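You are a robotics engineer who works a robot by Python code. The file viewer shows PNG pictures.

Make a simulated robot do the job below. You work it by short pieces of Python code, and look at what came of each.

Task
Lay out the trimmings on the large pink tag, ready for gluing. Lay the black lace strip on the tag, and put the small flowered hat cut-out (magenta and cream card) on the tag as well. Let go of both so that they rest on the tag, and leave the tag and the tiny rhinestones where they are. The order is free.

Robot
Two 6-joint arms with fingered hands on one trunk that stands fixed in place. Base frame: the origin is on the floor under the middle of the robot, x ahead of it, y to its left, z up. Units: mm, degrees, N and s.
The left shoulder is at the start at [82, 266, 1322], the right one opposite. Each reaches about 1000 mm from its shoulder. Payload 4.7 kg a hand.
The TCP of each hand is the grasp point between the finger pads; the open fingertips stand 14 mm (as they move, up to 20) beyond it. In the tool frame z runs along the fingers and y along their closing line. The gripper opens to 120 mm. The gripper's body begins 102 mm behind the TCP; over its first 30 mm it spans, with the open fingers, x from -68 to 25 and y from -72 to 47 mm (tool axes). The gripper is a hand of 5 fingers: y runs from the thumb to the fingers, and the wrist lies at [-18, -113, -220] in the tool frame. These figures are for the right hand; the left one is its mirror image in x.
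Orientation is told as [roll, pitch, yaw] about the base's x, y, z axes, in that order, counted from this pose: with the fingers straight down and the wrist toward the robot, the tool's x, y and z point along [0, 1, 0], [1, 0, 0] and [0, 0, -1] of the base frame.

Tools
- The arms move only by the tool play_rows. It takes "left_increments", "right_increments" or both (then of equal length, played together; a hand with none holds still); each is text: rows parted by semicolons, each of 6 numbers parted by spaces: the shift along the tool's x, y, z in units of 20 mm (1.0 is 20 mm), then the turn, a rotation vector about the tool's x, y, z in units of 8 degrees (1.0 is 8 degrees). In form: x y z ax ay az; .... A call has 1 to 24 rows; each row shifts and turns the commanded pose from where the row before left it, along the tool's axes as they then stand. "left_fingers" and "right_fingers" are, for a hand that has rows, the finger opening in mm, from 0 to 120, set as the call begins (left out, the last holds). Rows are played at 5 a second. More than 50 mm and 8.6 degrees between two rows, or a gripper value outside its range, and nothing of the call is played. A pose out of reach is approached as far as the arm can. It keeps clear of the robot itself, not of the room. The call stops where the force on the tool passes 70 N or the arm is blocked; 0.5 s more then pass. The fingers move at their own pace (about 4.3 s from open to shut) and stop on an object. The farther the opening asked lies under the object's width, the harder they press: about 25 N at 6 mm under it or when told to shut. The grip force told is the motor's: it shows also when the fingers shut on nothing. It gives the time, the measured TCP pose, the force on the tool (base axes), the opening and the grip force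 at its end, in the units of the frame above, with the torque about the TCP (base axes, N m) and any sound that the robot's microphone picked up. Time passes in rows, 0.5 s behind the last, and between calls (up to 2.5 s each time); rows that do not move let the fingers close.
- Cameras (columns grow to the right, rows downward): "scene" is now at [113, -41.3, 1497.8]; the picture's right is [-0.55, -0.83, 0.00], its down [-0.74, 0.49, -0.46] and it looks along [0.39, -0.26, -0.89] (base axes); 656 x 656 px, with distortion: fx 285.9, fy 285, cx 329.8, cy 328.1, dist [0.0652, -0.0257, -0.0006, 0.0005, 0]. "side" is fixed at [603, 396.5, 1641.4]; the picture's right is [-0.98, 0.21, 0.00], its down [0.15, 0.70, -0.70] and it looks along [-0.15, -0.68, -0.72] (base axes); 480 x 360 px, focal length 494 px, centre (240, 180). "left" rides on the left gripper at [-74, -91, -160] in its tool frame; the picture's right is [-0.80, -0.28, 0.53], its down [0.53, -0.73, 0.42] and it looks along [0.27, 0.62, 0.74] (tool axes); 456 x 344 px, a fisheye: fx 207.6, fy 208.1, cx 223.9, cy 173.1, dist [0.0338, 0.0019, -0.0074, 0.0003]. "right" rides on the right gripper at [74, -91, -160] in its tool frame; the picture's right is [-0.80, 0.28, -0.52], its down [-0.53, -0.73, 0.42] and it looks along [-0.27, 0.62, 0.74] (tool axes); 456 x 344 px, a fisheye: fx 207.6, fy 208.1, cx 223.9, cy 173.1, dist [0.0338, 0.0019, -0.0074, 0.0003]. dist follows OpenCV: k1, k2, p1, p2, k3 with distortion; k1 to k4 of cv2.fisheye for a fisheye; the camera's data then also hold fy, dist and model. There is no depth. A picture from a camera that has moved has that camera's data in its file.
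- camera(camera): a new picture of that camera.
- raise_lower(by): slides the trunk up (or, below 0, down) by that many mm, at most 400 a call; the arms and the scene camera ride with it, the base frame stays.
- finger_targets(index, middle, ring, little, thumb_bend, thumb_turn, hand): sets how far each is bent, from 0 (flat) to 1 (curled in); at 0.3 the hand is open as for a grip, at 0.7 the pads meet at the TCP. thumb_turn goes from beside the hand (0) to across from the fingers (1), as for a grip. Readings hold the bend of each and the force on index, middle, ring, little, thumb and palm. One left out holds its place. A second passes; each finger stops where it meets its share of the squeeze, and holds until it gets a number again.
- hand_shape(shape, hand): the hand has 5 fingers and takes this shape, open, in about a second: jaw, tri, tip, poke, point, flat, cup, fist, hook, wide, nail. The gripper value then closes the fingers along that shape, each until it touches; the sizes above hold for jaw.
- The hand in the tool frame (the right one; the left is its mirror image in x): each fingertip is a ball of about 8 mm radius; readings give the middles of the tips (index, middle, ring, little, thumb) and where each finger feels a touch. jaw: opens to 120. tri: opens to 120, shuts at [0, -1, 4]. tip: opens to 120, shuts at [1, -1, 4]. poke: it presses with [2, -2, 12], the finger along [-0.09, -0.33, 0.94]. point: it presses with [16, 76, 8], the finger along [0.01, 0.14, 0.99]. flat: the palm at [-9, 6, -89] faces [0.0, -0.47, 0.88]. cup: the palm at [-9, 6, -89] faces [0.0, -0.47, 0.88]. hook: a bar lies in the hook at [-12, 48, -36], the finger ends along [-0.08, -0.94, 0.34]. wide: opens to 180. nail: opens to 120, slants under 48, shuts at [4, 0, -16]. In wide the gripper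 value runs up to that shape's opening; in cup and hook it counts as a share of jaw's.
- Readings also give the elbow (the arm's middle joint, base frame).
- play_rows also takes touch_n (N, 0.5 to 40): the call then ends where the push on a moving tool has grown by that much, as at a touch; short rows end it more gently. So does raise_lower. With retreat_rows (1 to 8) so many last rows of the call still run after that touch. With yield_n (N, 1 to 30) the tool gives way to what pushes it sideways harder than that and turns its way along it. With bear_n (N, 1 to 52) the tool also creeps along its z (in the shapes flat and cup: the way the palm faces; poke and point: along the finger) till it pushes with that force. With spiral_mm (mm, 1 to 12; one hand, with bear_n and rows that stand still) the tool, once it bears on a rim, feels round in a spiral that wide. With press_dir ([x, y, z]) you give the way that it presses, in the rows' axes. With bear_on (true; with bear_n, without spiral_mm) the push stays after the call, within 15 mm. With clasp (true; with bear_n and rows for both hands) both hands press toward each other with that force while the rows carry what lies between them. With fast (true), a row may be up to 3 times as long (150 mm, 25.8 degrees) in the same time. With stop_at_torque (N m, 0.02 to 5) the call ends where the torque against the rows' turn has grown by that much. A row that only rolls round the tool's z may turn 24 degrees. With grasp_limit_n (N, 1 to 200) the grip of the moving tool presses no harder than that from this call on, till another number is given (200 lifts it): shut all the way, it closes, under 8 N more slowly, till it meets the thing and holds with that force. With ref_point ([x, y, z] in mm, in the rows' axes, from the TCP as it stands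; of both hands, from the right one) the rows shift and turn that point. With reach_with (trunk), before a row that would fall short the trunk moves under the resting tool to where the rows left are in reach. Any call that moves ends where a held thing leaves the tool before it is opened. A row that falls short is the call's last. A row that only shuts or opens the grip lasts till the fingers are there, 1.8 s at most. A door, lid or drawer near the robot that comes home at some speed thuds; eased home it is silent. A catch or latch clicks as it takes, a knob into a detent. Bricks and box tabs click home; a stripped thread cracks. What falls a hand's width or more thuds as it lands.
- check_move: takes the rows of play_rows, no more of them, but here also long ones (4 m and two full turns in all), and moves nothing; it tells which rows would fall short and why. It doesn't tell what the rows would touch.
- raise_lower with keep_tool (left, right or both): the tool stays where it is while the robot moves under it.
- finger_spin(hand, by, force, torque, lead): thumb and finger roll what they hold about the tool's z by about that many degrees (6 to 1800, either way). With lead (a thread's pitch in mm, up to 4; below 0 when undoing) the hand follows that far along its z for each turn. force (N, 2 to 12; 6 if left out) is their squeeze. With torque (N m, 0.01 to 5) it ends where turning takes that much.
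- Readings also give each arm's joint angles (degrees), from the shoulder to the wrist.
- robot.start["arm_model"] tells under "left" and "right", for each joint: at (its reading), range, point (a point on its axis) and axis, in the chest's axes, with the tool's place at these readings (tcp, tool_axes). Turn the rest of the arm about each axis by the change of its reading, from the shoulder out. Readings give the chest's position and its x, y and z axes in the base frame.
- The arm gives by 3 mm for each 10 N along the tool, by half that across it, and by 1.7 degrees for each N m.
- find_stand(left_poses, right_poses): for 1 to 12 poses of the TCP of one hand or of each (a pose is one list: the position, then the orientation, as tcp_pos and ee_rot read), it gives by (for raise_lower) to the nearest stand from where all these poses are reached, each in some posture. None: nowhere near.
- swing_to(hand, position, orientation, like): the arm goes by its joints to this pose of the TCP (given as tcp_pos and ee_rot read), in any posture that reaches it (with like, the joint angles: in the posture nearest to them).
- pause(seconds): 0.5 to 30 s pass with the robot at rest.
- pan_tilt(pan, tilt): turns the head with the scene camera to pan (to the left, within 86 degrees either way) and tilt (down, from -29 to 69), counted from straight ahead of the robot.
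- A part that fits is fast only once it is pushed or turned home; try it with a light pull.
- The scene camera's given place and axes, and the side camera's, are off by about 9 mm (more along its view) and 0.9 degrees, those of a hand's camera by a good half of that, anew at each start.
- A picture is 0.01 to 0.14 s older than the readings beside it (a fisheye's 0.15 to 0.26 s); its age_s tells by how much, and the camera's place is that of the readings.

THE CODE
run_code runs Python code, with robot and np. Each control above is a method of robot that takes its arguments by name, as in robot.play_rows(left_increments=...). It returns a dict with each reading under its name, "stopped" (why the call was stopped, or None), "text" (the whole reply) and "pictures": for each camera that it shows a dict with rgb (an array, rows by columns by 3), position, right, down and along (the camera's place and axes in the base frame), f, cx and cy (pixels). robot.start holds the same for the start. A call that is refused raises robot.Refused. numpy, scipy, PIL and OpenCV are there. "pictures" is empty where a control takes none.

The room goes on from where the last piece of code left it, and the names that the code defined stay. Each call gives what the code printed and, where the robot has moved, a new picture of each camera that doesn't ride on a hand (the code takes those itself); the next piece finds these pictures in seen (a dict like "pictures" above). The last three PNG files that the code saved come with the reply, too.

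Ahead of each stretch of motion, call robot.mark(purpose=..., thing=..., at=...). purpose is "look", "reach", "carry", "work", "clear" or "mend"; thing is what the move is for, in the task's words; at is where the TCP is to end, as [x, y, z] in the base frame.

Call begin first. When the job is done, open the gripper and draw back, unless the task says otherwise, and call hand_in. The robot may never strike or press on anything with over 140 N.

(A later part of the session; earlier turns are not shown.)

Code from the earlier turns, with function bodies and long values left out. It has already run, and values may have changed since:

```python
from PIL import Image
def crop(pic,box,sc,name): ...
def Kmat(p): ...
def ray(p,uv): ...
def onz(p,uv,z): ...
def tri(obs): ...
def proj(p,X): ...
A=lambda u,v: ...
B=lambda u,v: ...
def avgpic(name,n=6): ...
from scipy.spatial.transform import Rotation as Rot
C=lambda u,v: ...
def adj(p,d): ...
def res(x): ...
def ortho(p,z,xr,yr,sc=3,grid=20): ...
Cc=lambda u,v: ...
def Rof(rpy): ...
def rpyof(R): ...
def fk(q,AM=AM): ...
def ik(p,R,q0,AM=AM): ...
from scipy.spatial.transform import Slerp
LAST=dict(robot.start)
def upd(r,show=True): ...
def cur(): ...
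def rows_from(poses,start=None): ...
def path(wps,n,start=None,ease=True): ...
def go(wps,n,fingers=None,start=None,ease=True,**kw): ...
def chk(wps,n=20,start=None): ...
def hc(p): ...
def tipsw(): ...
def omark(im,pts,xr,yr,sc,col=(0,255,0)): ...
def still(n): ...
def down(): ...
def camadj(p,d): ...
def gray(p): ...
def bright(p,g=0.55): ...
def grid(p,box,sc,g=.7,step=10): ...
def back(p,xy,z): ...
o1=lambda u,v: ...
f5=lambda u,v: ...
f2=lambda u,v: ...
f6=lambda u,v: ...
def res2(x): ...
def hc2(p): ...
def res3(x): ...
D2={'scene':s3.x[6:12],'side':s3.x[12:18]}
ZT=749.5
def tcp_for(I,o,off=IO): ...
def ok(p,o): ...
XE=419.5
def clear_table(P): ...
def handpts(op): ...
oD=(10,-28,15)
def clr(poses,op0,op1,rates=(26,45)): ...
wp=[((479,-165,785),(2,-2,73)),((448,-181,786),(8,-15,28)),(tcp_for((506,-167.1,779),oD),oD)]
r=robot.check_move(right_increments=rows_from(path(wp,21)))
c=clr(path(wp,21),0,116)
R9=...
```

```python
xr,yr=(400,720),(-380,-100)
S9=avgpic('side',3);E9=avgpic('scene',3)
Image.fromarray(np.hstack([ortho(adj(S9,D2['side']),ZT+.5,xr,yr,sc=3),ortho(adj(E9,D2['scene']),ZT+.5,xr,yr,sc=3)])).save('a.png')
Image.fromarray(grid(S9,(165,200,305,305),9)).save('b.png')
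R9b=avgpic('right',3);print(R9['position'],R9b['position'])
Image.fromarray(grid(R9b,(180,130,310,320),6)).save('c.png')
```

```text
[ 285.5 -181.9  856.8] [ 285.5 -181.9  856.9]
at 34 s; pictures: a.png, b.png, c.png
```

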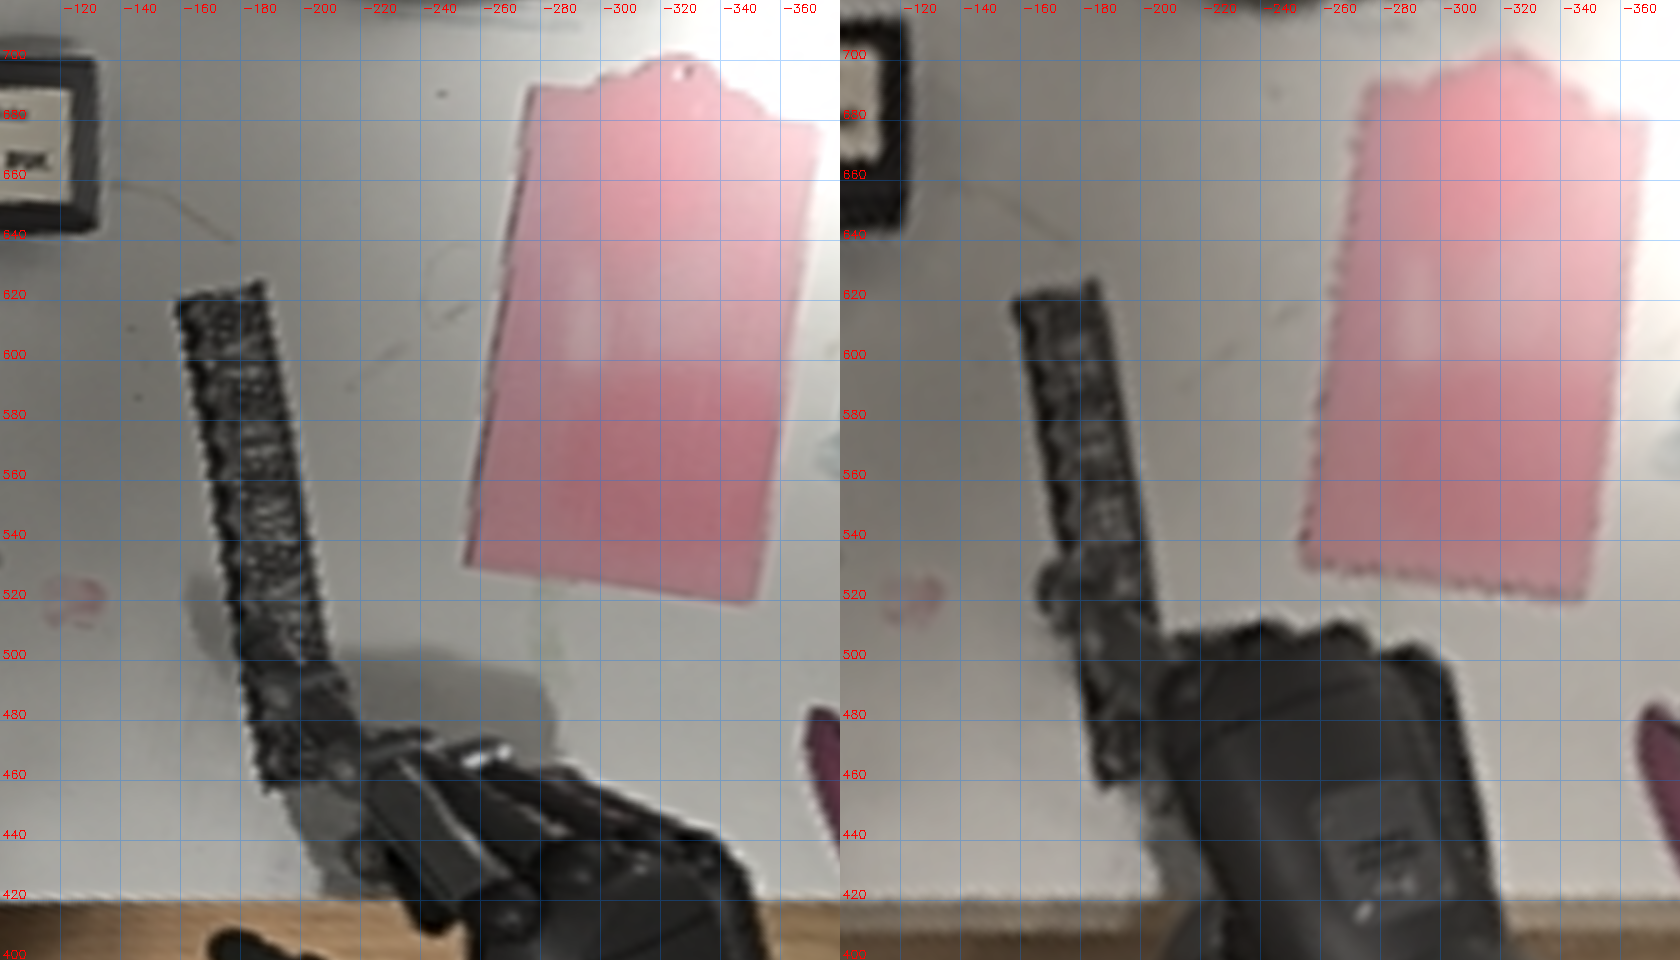

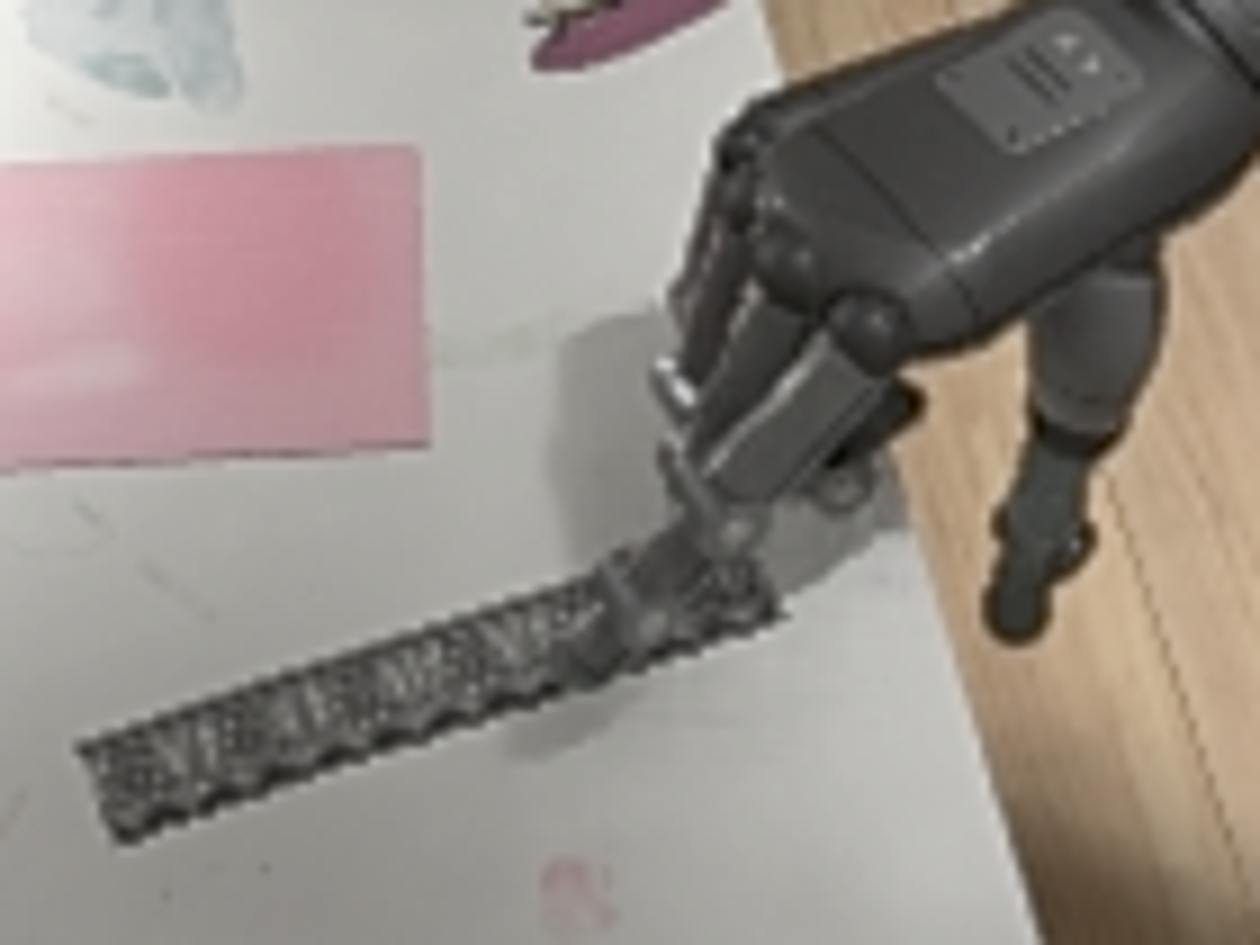

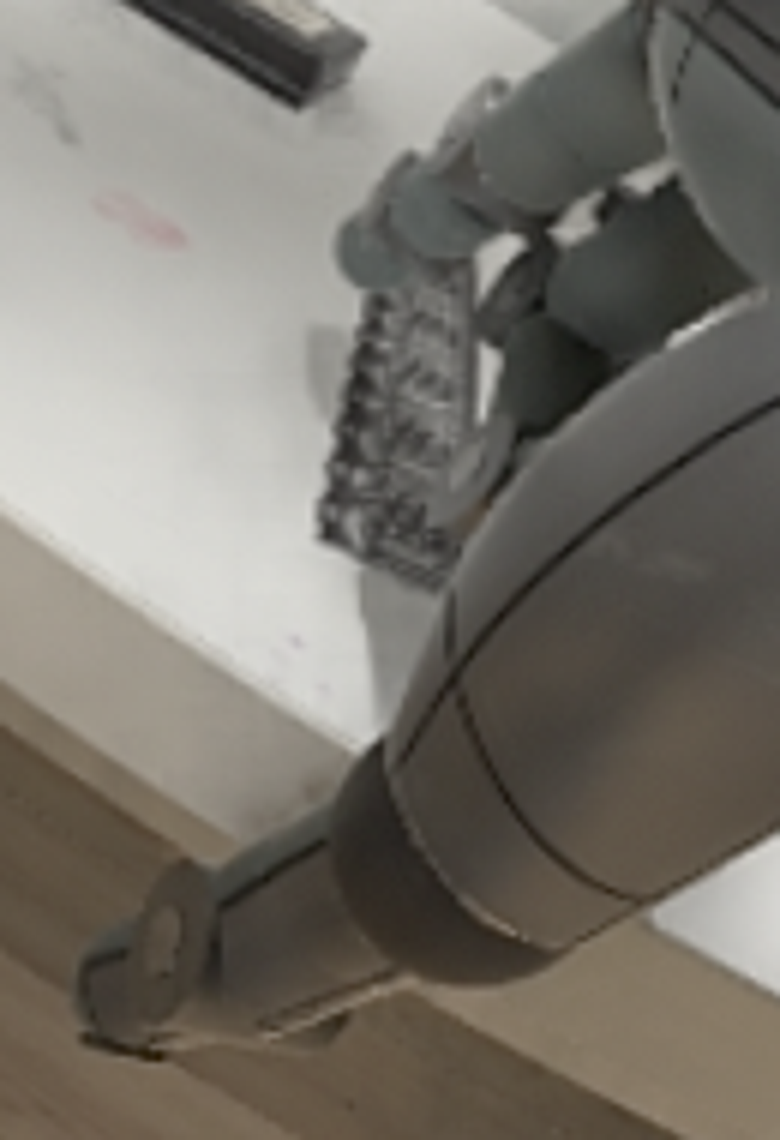

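```python
m,e=tri([(adj(S9,D2['side']),(258.2,253.4)),(hc2(R9b),(259.2,207.6))]);p,R=cur();print('middle knuckle',m,e,R.T@(m-p))
IO=np.array(LAST['right_fingertips'][0])
oD=(10,-27,13)
if m[2]-tipsw()[0][2]>3:
    robot.mark(purpose='reach',thing='black lace strip',at=[float(v) for v in tcp_for((500,-195,758),oD,IO)])
    go([(tcp_for((500.5,-194.5,767),oD,IO),oD),(tcp_for((500,-195,753),oD,IO),oD)],12,ease=False,touch_n=2)
    print(tipsw())
    R10=avgpic('right',2)
    Image.fromarray(grid(R10,(180,130,310,320),6)).save('a.png')
    Image.fromarray(grid(avgpic('side',2),(165,200,305,305),9)).save('b.png')
```

```text
middle knuckle [ 440.8 -198.5  784.5] [0.5, 0.5] [ -4.2   6.  -38.7]
stopped: stopped in row 12 (right hand): the force on the tool changed by as much as was asked; the commanded pose now lies on the row's line, as far along as the tool got | t 37.2
   tcp_pos [441.0, -210.8, 732.6]
   ee_rot [10.1, -27.5, 12.8]
   ft_force [0.1, -0.7, 3.5]
   moment [0.08, -0.21, -0.01]
   grip_width 110.4
   grip_force 0.1
   finger forces [0.0, 0.0, 0.1, 0.0, 0.1, 0.0]
   fingertips [[-0.1, 64.4, 4.1], [-9.9, -5.1, -56.4], [-29.4, -8.7, -65.6], [-43.6, -10.1, -72.6], [-1.8, -67.0, 2.9]]
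   joint angles [-22.4, 1.9, 0.0, 109.9, 49.7, -35.3, -43.4]
   right_shape: tip | right_bend: [0.31, 0.93, 0.95, 0.96, 0.34, 0.98] | right joints allow a turn about the tool's z of: [20.0, -140.0] | chest position: [2.5, 0.0, 1318.8] | stopped in row 12 (right hand): the force on the tool changed by as much as was asked; the commanded pose now lies on the row's line, as far along as the tool got
[[ 498.4 -197.1  758.7]
 [ 384.8 -224.9  698.9]]
at 37 s; pictures: scene, side, a.png, b.png
```

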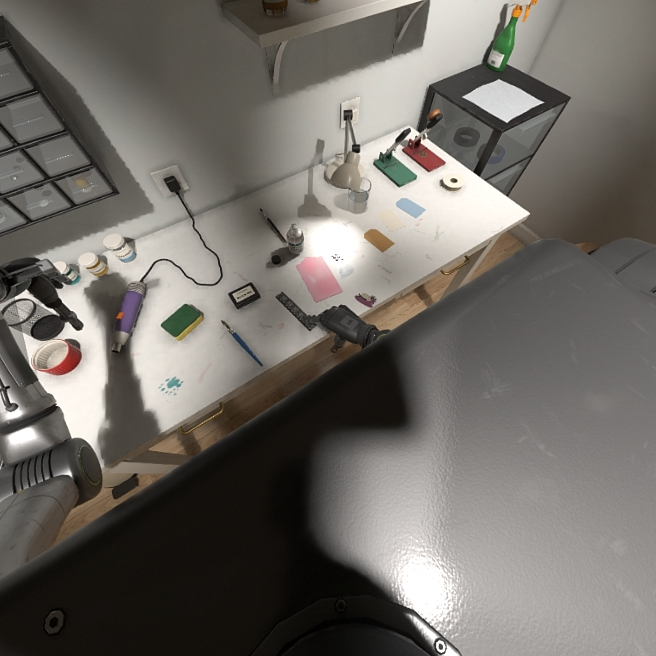

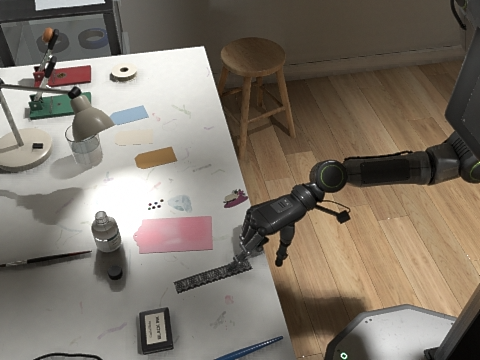

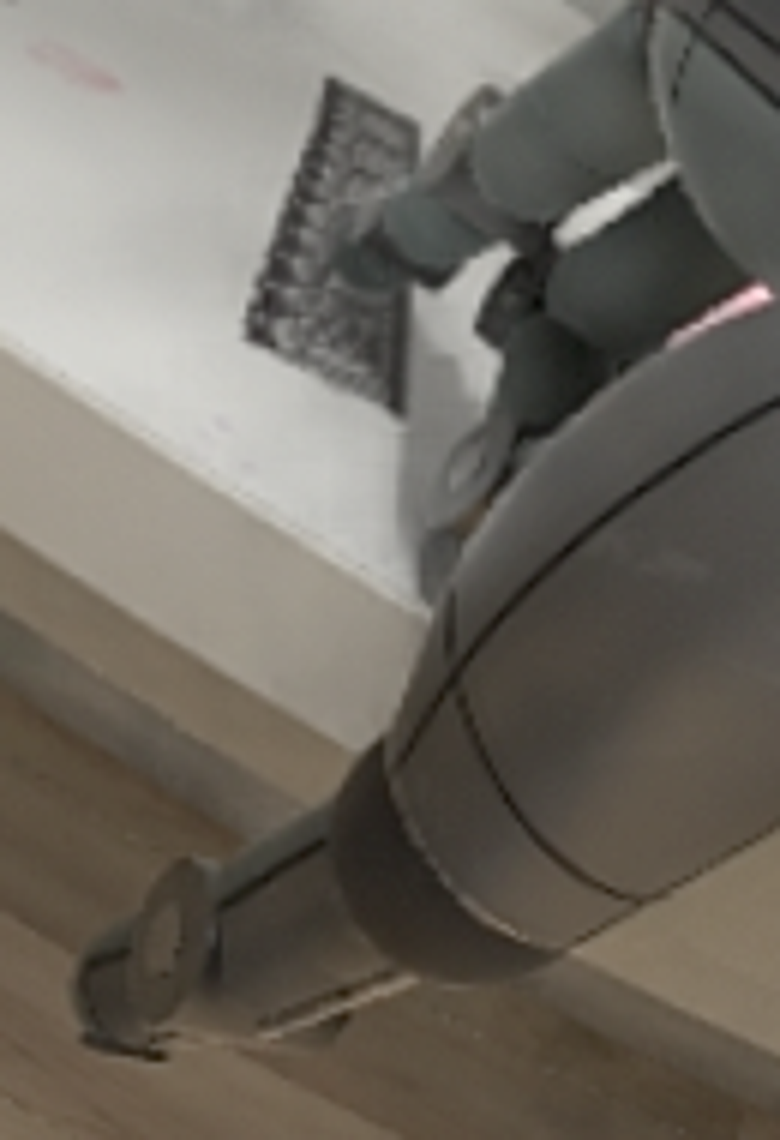

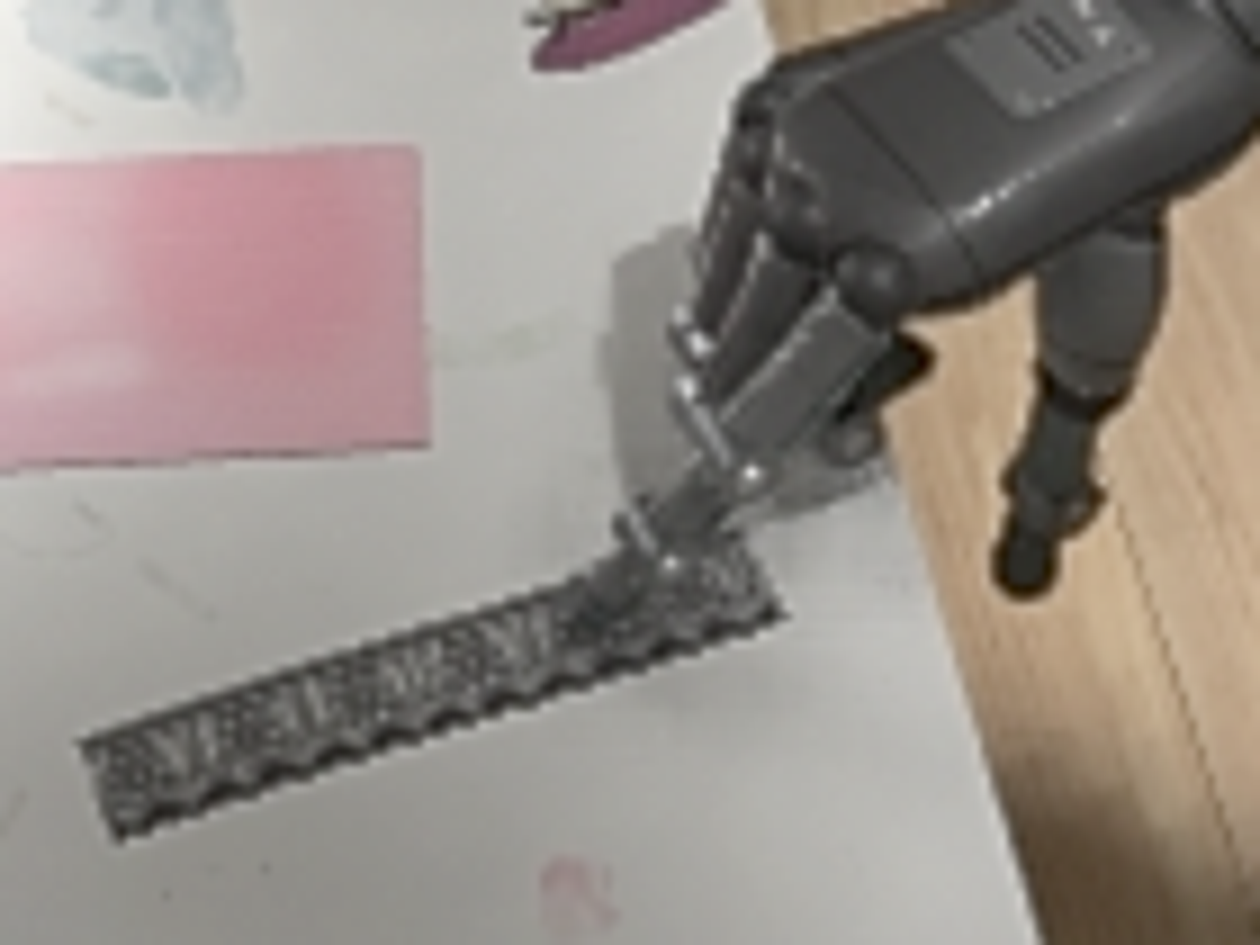

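```python
p,R=cur()
robot.mark(purpose='work',thing='black lace strip',at=[float(v) for v in p+[-63,-20,0]])
go([(p+[-30,-10,0],R)],6,ease=False,bear_n=2.5,press_dir=down())
print(tipsw())
def views(hb=(180,130,310,320),sb=(165,200,305,305),xr=(370,720),yr=(-440,-140)):
    global RR,SS,EE
    RR=avgpic('right',2);SS=avgpic('side',2);EE=avgpic('scene',1)
    Image.fromarray(grid(RR,hb,max(3,1100//max(hb[2]-hb[0],hb[3]-hb[1])))).save('a.png')
    Image.fromarray(grid(SS,sb,max(3,1200//max(sb[2]-sb[0],sb[3]-sb[1])))).save('b.png')
    Image.fromarray(np.hstack([ortho(adj(SS,D2['side']),ZT+.5,xr,yr,sc=2.5),ortho(adj(EE,D2['scene']),ZT+.5,xr,yr,sc=2.5)])).save('c.png')
views()
```

```text
stopped: None | t 38.9
   tcp_pos [411.0, -220.0, 731.2]
   ee_rot [10.1, -27.0, 12.8]
   ft_force [0.4, -0.5, 1.5]
   moment [0.02, -0.1, 0.02]
   grip_width 108.9
   grip_force 0.1
   finger forces [0.0, 0.1, 0.0, 0.0, 0.0, 0.0]
   fingertips [[0.2, 66.6, 2.9], [-9.9, -5.1, -56.4], [-29.4, -8.7, -65.6], [-43.6, -10.1, -72.6], [0.3, -67.4, 2.8]]
   joint angles [-26.2, 3.0, 0.0, 111.8, 52.7, -34.9, -45.5]
   right_shape: tip | right_bend: [0.31, 0.93, 0.95, 0.96, 0.34, 0.98] | right joints allow a turn about the tool's z of: [20.0, -140.0] | chest position: [2.2, 0.0, 1318.8]
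[[ 470.  -205.9  758.9]
 [ 353.5 -232.3  698.2]]
at 40 s; pictures: scene, side, a.png, b.png, c.png
```

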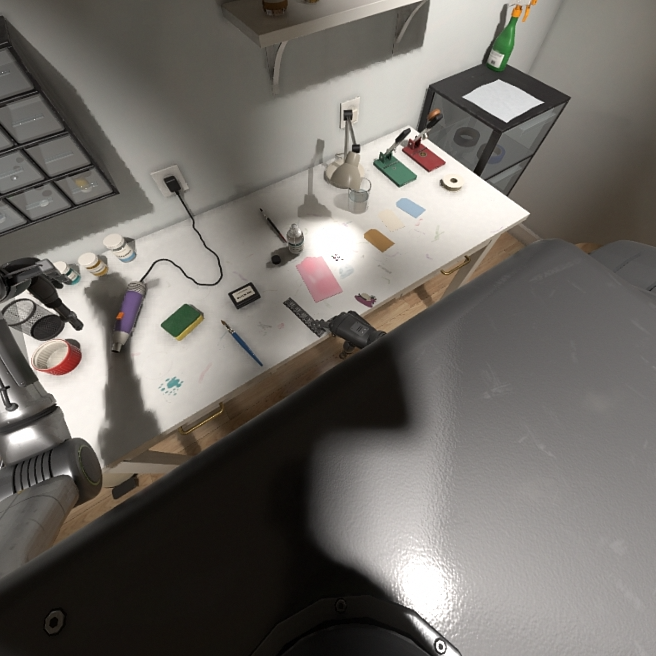

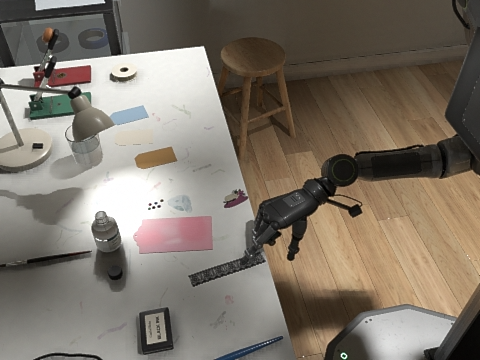

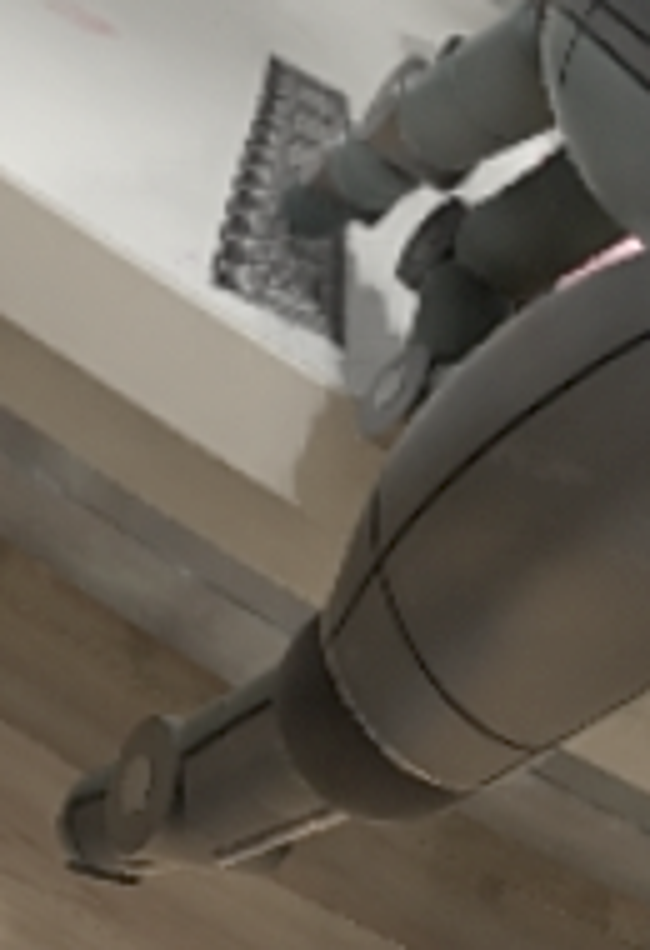

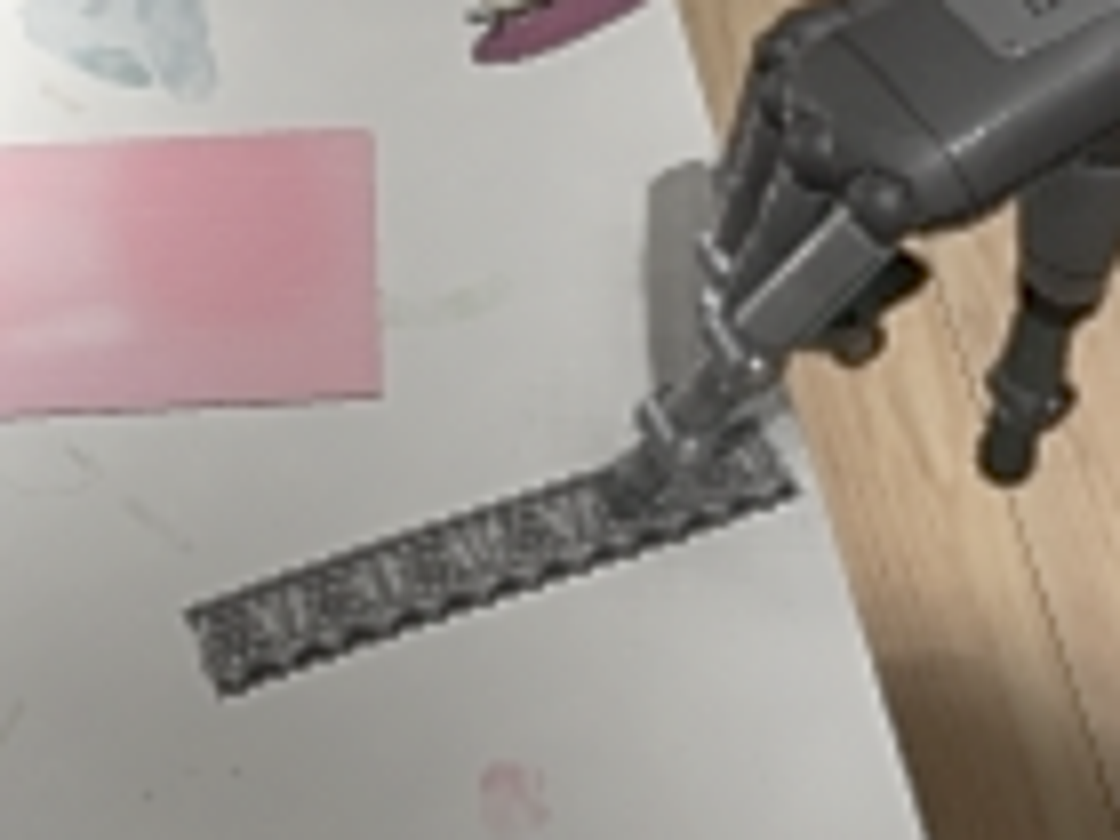

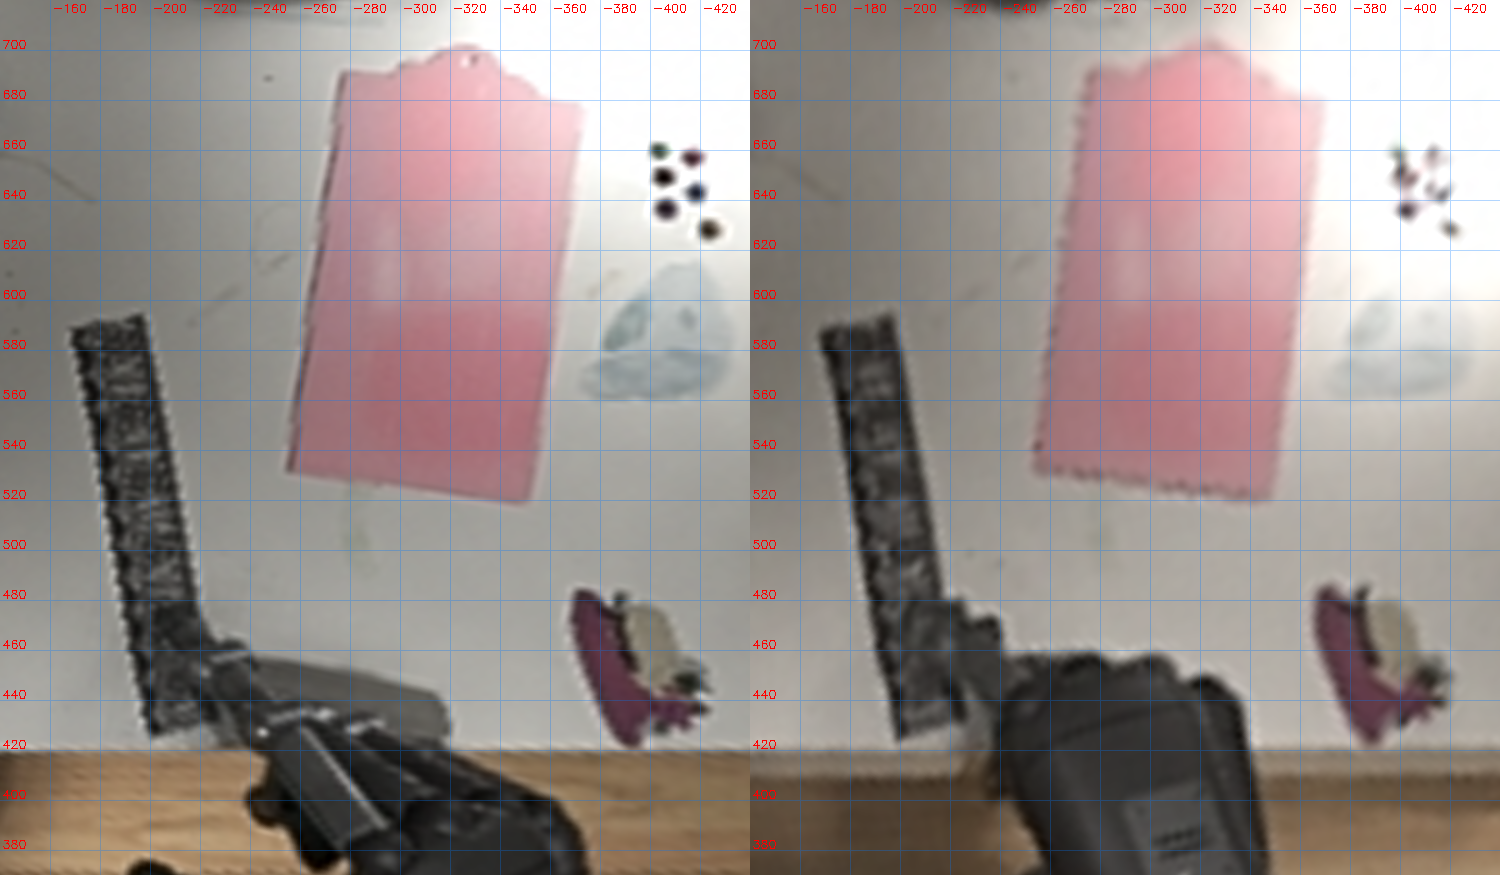

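```python
p,R=cur()
go([(p+[-34,-14,0],R)],6,ease=False,bear_n=2.5,press_dir=down())
print(tipsw())
views(hb=(170,125,290,245),sb=(195,200,335,305))
```

```text
stopped: None | t 43.4
   tcp_pos [377.6, -233.4, 738.0]
   ee_rot [10.1, -27.3, 12.8]
   ft_force [1.1, -0.4, 4.3]
   moment [0.08, -0.21, 0.02]
   grip_width 107.2
   grip_force 0.1
   finger forces [0.2, 0.0, 0.0, 0.1, 0.0, 0.0]
   fingertips [[0.4, 56.2, 6.8], [-9.9, -5.1, -56.4], [-29.4, -8.7, -65.6], [-43.6, -10.1, -72.6], [0.3, -67.4, 2.8]]
   joint angles [-30.6, 5.1, 0.0, 114.5, 57.5, -33.8, -48.4]
   right_shape: tip | right_bend: [0.37, 0.93, 0.95, 0.96, 0.34, 0.98] | right joints allow a turn about the tool's z of: [20.0, -140.0] | chest position: [3.1, 0.6, 1319.0]
[[ 428.9 -220.1  757.9]
 [ 320.2 -245.6  704.7]]
at 44 s; pictures: scene, side, a.png, b.png, c.png
```

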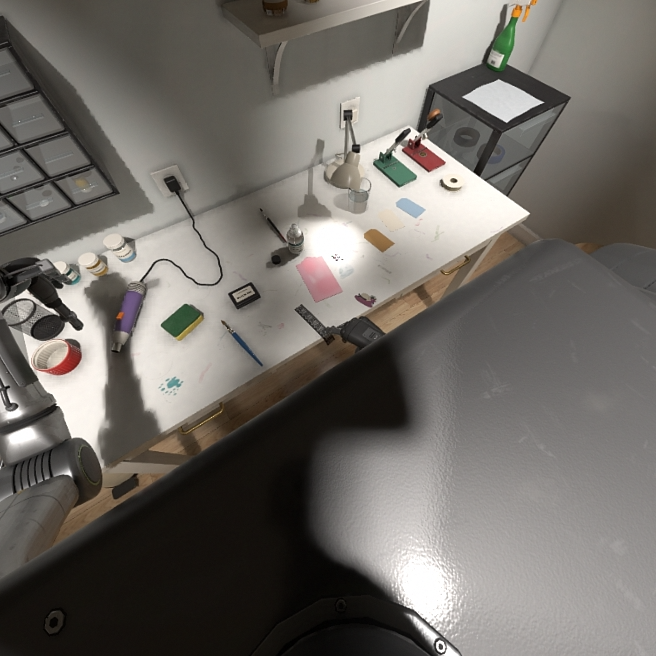

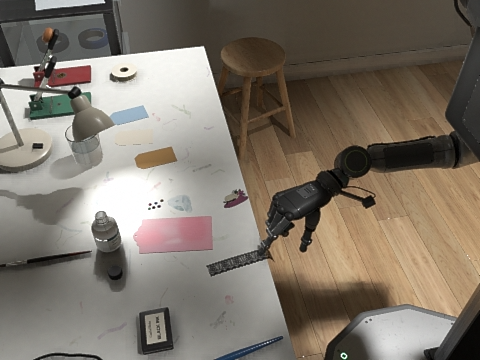

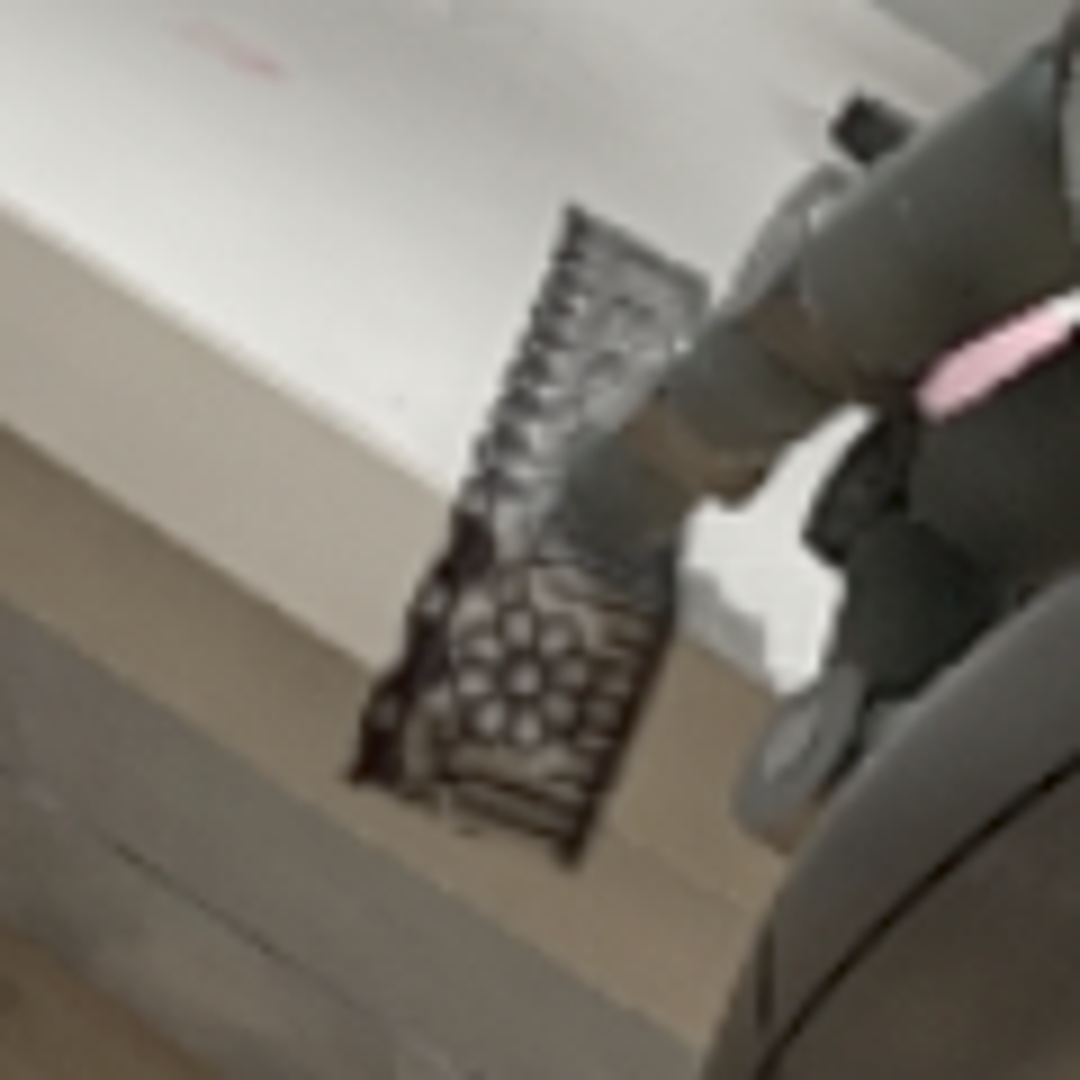

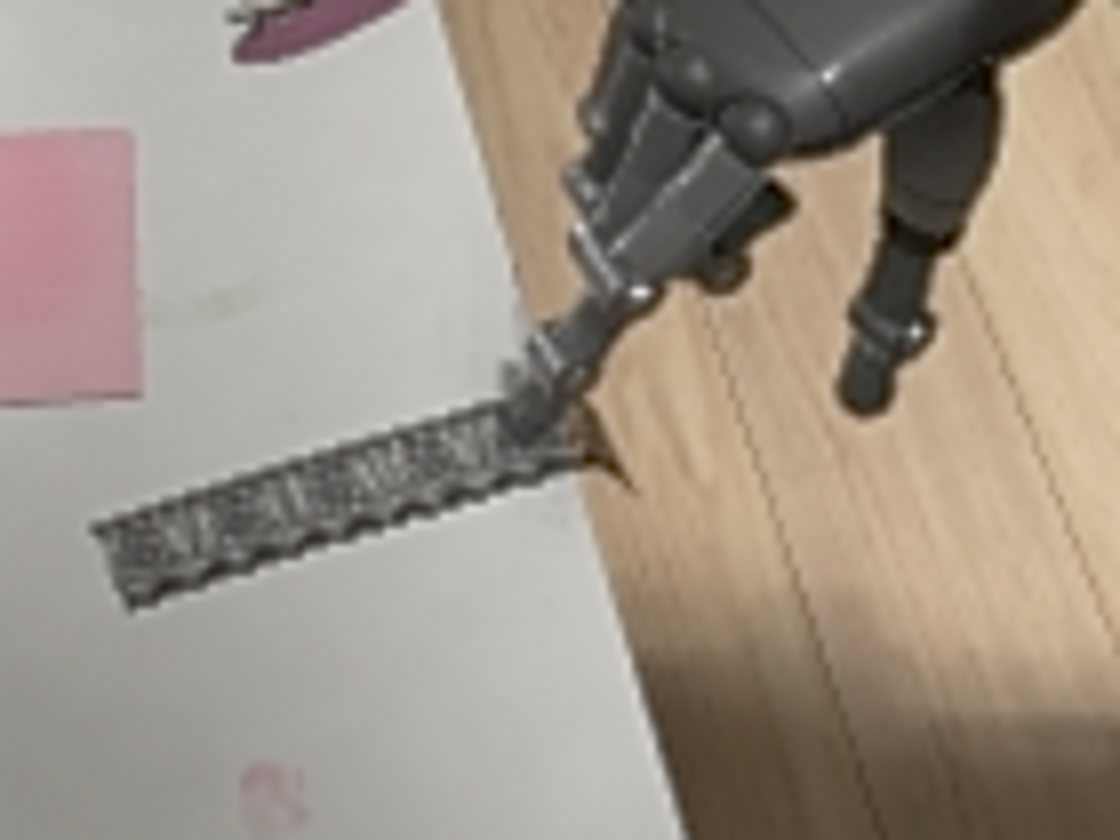

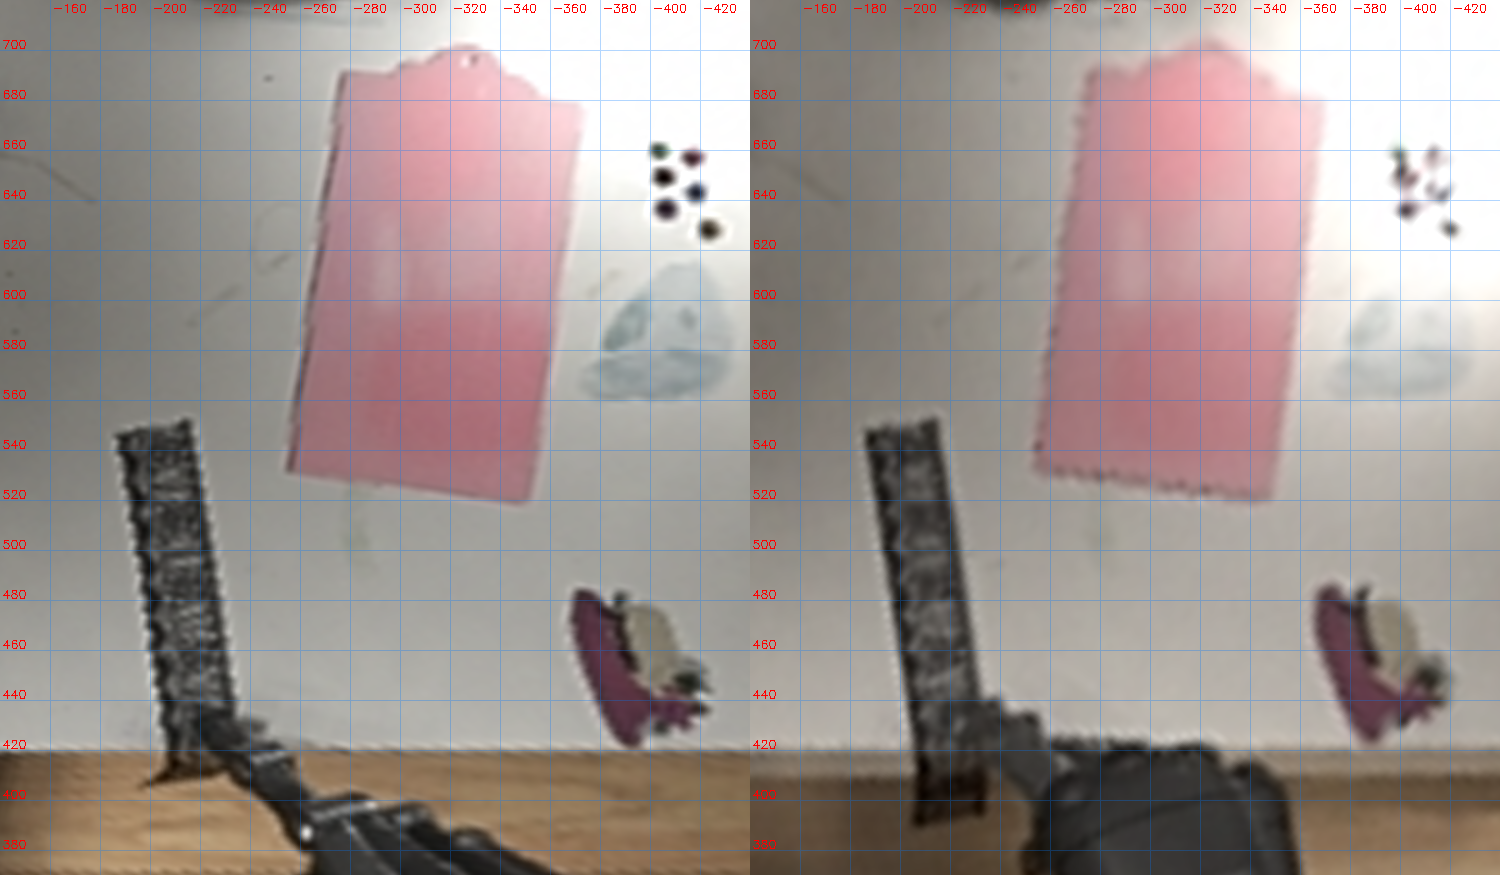

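```python
cd=adj(SS,D2['side']);cs=adj(EE,D2['scene']);ch=hc2(RR)
H=lambda u,v:(170+(u+.5)/9-.5,125+(v+.5)/9-.5);Sd=lambda u,v:(195+(u+.5)/8-.5,200+(v+.5)/8-.5)
Eo=lambda u,v:proj(cs,[720-v/2.5,-140-(u-750)/2.5,ZT+.5])[0]
print('left corner',tri([(ch,H(338,777)),(cd,Sd(640,497)),(cs,Eo(913,828))]))
print('right corner',tri([(ch,H(573,868)),(cs,Eo(988,815))]))
print('bend',tri([(ch,H(432,570)),(cd,Sd(600,462))]))
print('far L',tri([(ch,H(568,202)),(cd,Sd(130,613))]),'far R',tri([(ch,H(712,275)),(cd,Sd(88,526))]))
for uv in((0,205),(440,490),(760,685)): print('edge',onz(ch,H(*uv),ZT))
o,d=ray(ch,H(200,555));print('slab bottom',o+d*(XE-o[0])/d[0])
print(ch['position'])
Image.fromarray(grid(RR,(0,0,456,344),3)).save('a.png')
```

```text
left corner (array([ 398.6, -212.1,  722.5]), [0.5, 0.6, 0.8])
right corner (array([ 403.1, -241.2,  725.9]), [0.4, 0.4])
bend (array([ 411.1, -209.6,  745.5]), [1.2, 1.2])
far L (array([ 546.1, -186.1,  750.6]), [0.3, 0.3]) far R (array([ 552.7, -215.1,  751.3]), [0.3, 0.3])
edge [ 421.2 -138.1  749.5]
edge [ 420.1 -203.9  749.5]
edge [ 421.7 -248.5  749.5]
slab bottom [ 419.5 -181.8  724.1]
[ 221.3 -222.3  846.5]
at 44 s; pictures: a.png
```

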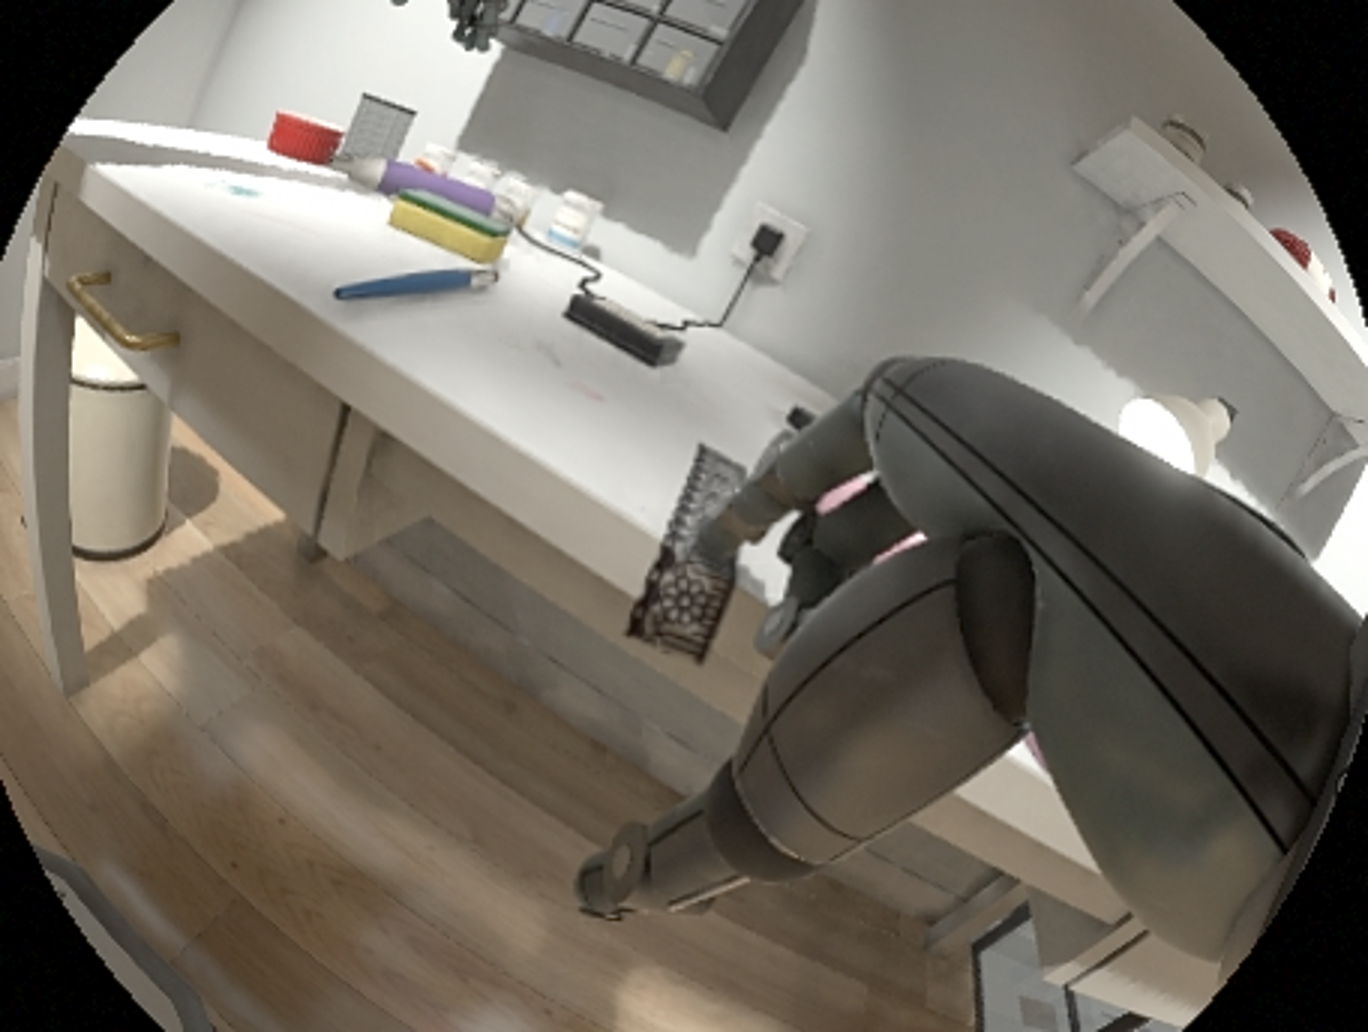

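```python
XE=420.3
oP=(7,-69,10)
def tcp_by(pt,o,off): return np.array(pt,float)-Rof(o)@np.array(off,float)
pA=tcp_by((404,-226,705),oP,(0,-34,3))
print('A',pA,'index',pA+Rof(oP)@[0,33,5])
p0,Rr0=cur();sl=Slerp([0,1],Rot.from_matrix([Rr0,Rof(oP)]))
I0=tipsw()[0];I1=pA+Rof(oP)@[0,33,5];n=12;poses=[]
for i in range(1,n+1):
    t=i/n;e=0.35*t+0.65*(3*t*t-2*t**3);R=sl(e).as_matrix()
    yi=max(33,56.2-(56.2-33)*i/9);I=I0+(I1-I0)*e+np.array([0,0,7*min(1,i/2)*(1-e)])
    poses.append((I-R@[0,yi,6.8-1.8*t],R))
print([np.round(p+R@[0,-max(34,67-3.3*(i+1)),3]).tolist() for i,(p,R) in enumerate(poses)])
r=robot.check_move(right_increments=rows_from(poses));print(r['text'])
if 'every row' in r['text']:
    robot.mark(purpose='reach',thing='black lace strip',at=[405,-225,757])
    upd(robot.play_rows(right_increments=rows_from(poses),right_fingers=50))
    print(tipsw());views(hb=(170,160,290,290),sb=(195,200,335,305))
```

```text
A [ 413.3 -224.7  737.8] index [ 429.4 -221.3  766.8]
[[327.0, -244.0, 708.0], [335.0, -242.0, 709.0], [343.0, -239.0, 707.0], [352.0, -237.0, 705.0], [361.0, -235.0, 703.0], [370.0, -233.0, 702.0], [378.0, -231.0, 702.0], [387.0, -229.0, 704.0], [394.0, -228.0, 706.0], [399.0, -227.0, 707.0], [402.0, -226.0, 706.0], [404.0, -226.0, 705.0]]
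every row is in reach
right fingertips at the last pose, as now bent (base frame): [[437.0, -220.0, 784.0], [363.0, -251.0, 750.0], [358.0, -272.0, 749.0], [356.0, -287.0, 750.0], [390.0, -229.0, 671.0]]
stopped: None | t 49.1
   tcp_pos [412.0, -224.9, 732.2]
   ee_rot [7.4, -68.4, 9.5]
   ft_force [0.5, 0.3, 0.1]
   moment [-0.04, -0.03, -0.02]
   grip_width 51.2
   grip_force 0.1
   finger forces [0.0, 0.1, 0.1, 0.0, 0.0, 0.1]
   fingertips [[-0.1, 33.4, 3.5], [-9.9, -5.1, -56.4], [-29.7, -9.6, -64.7], [-43.6, -10.1, -72.6], [-0.2, -33.8, 3.2]]
   joint angles [-23.7, 1.7, 0.0, 79.4, 154.8, -53.9, -152.6]
   right_shape: tip | right_bend: [0.53, 0.93, 0.95, 0.96, 0.53, 1.0] | right joints allow a turn about the tool's z of: [20.0, -120.0] | chest position: [3.6, 0.5, 1319.0]
[[ 427.3 -222.   762. ]
 [ 402.6 -226.3  699.6]]
at 49 s; pictures: scene, side, a.png, b.png, c.png
```

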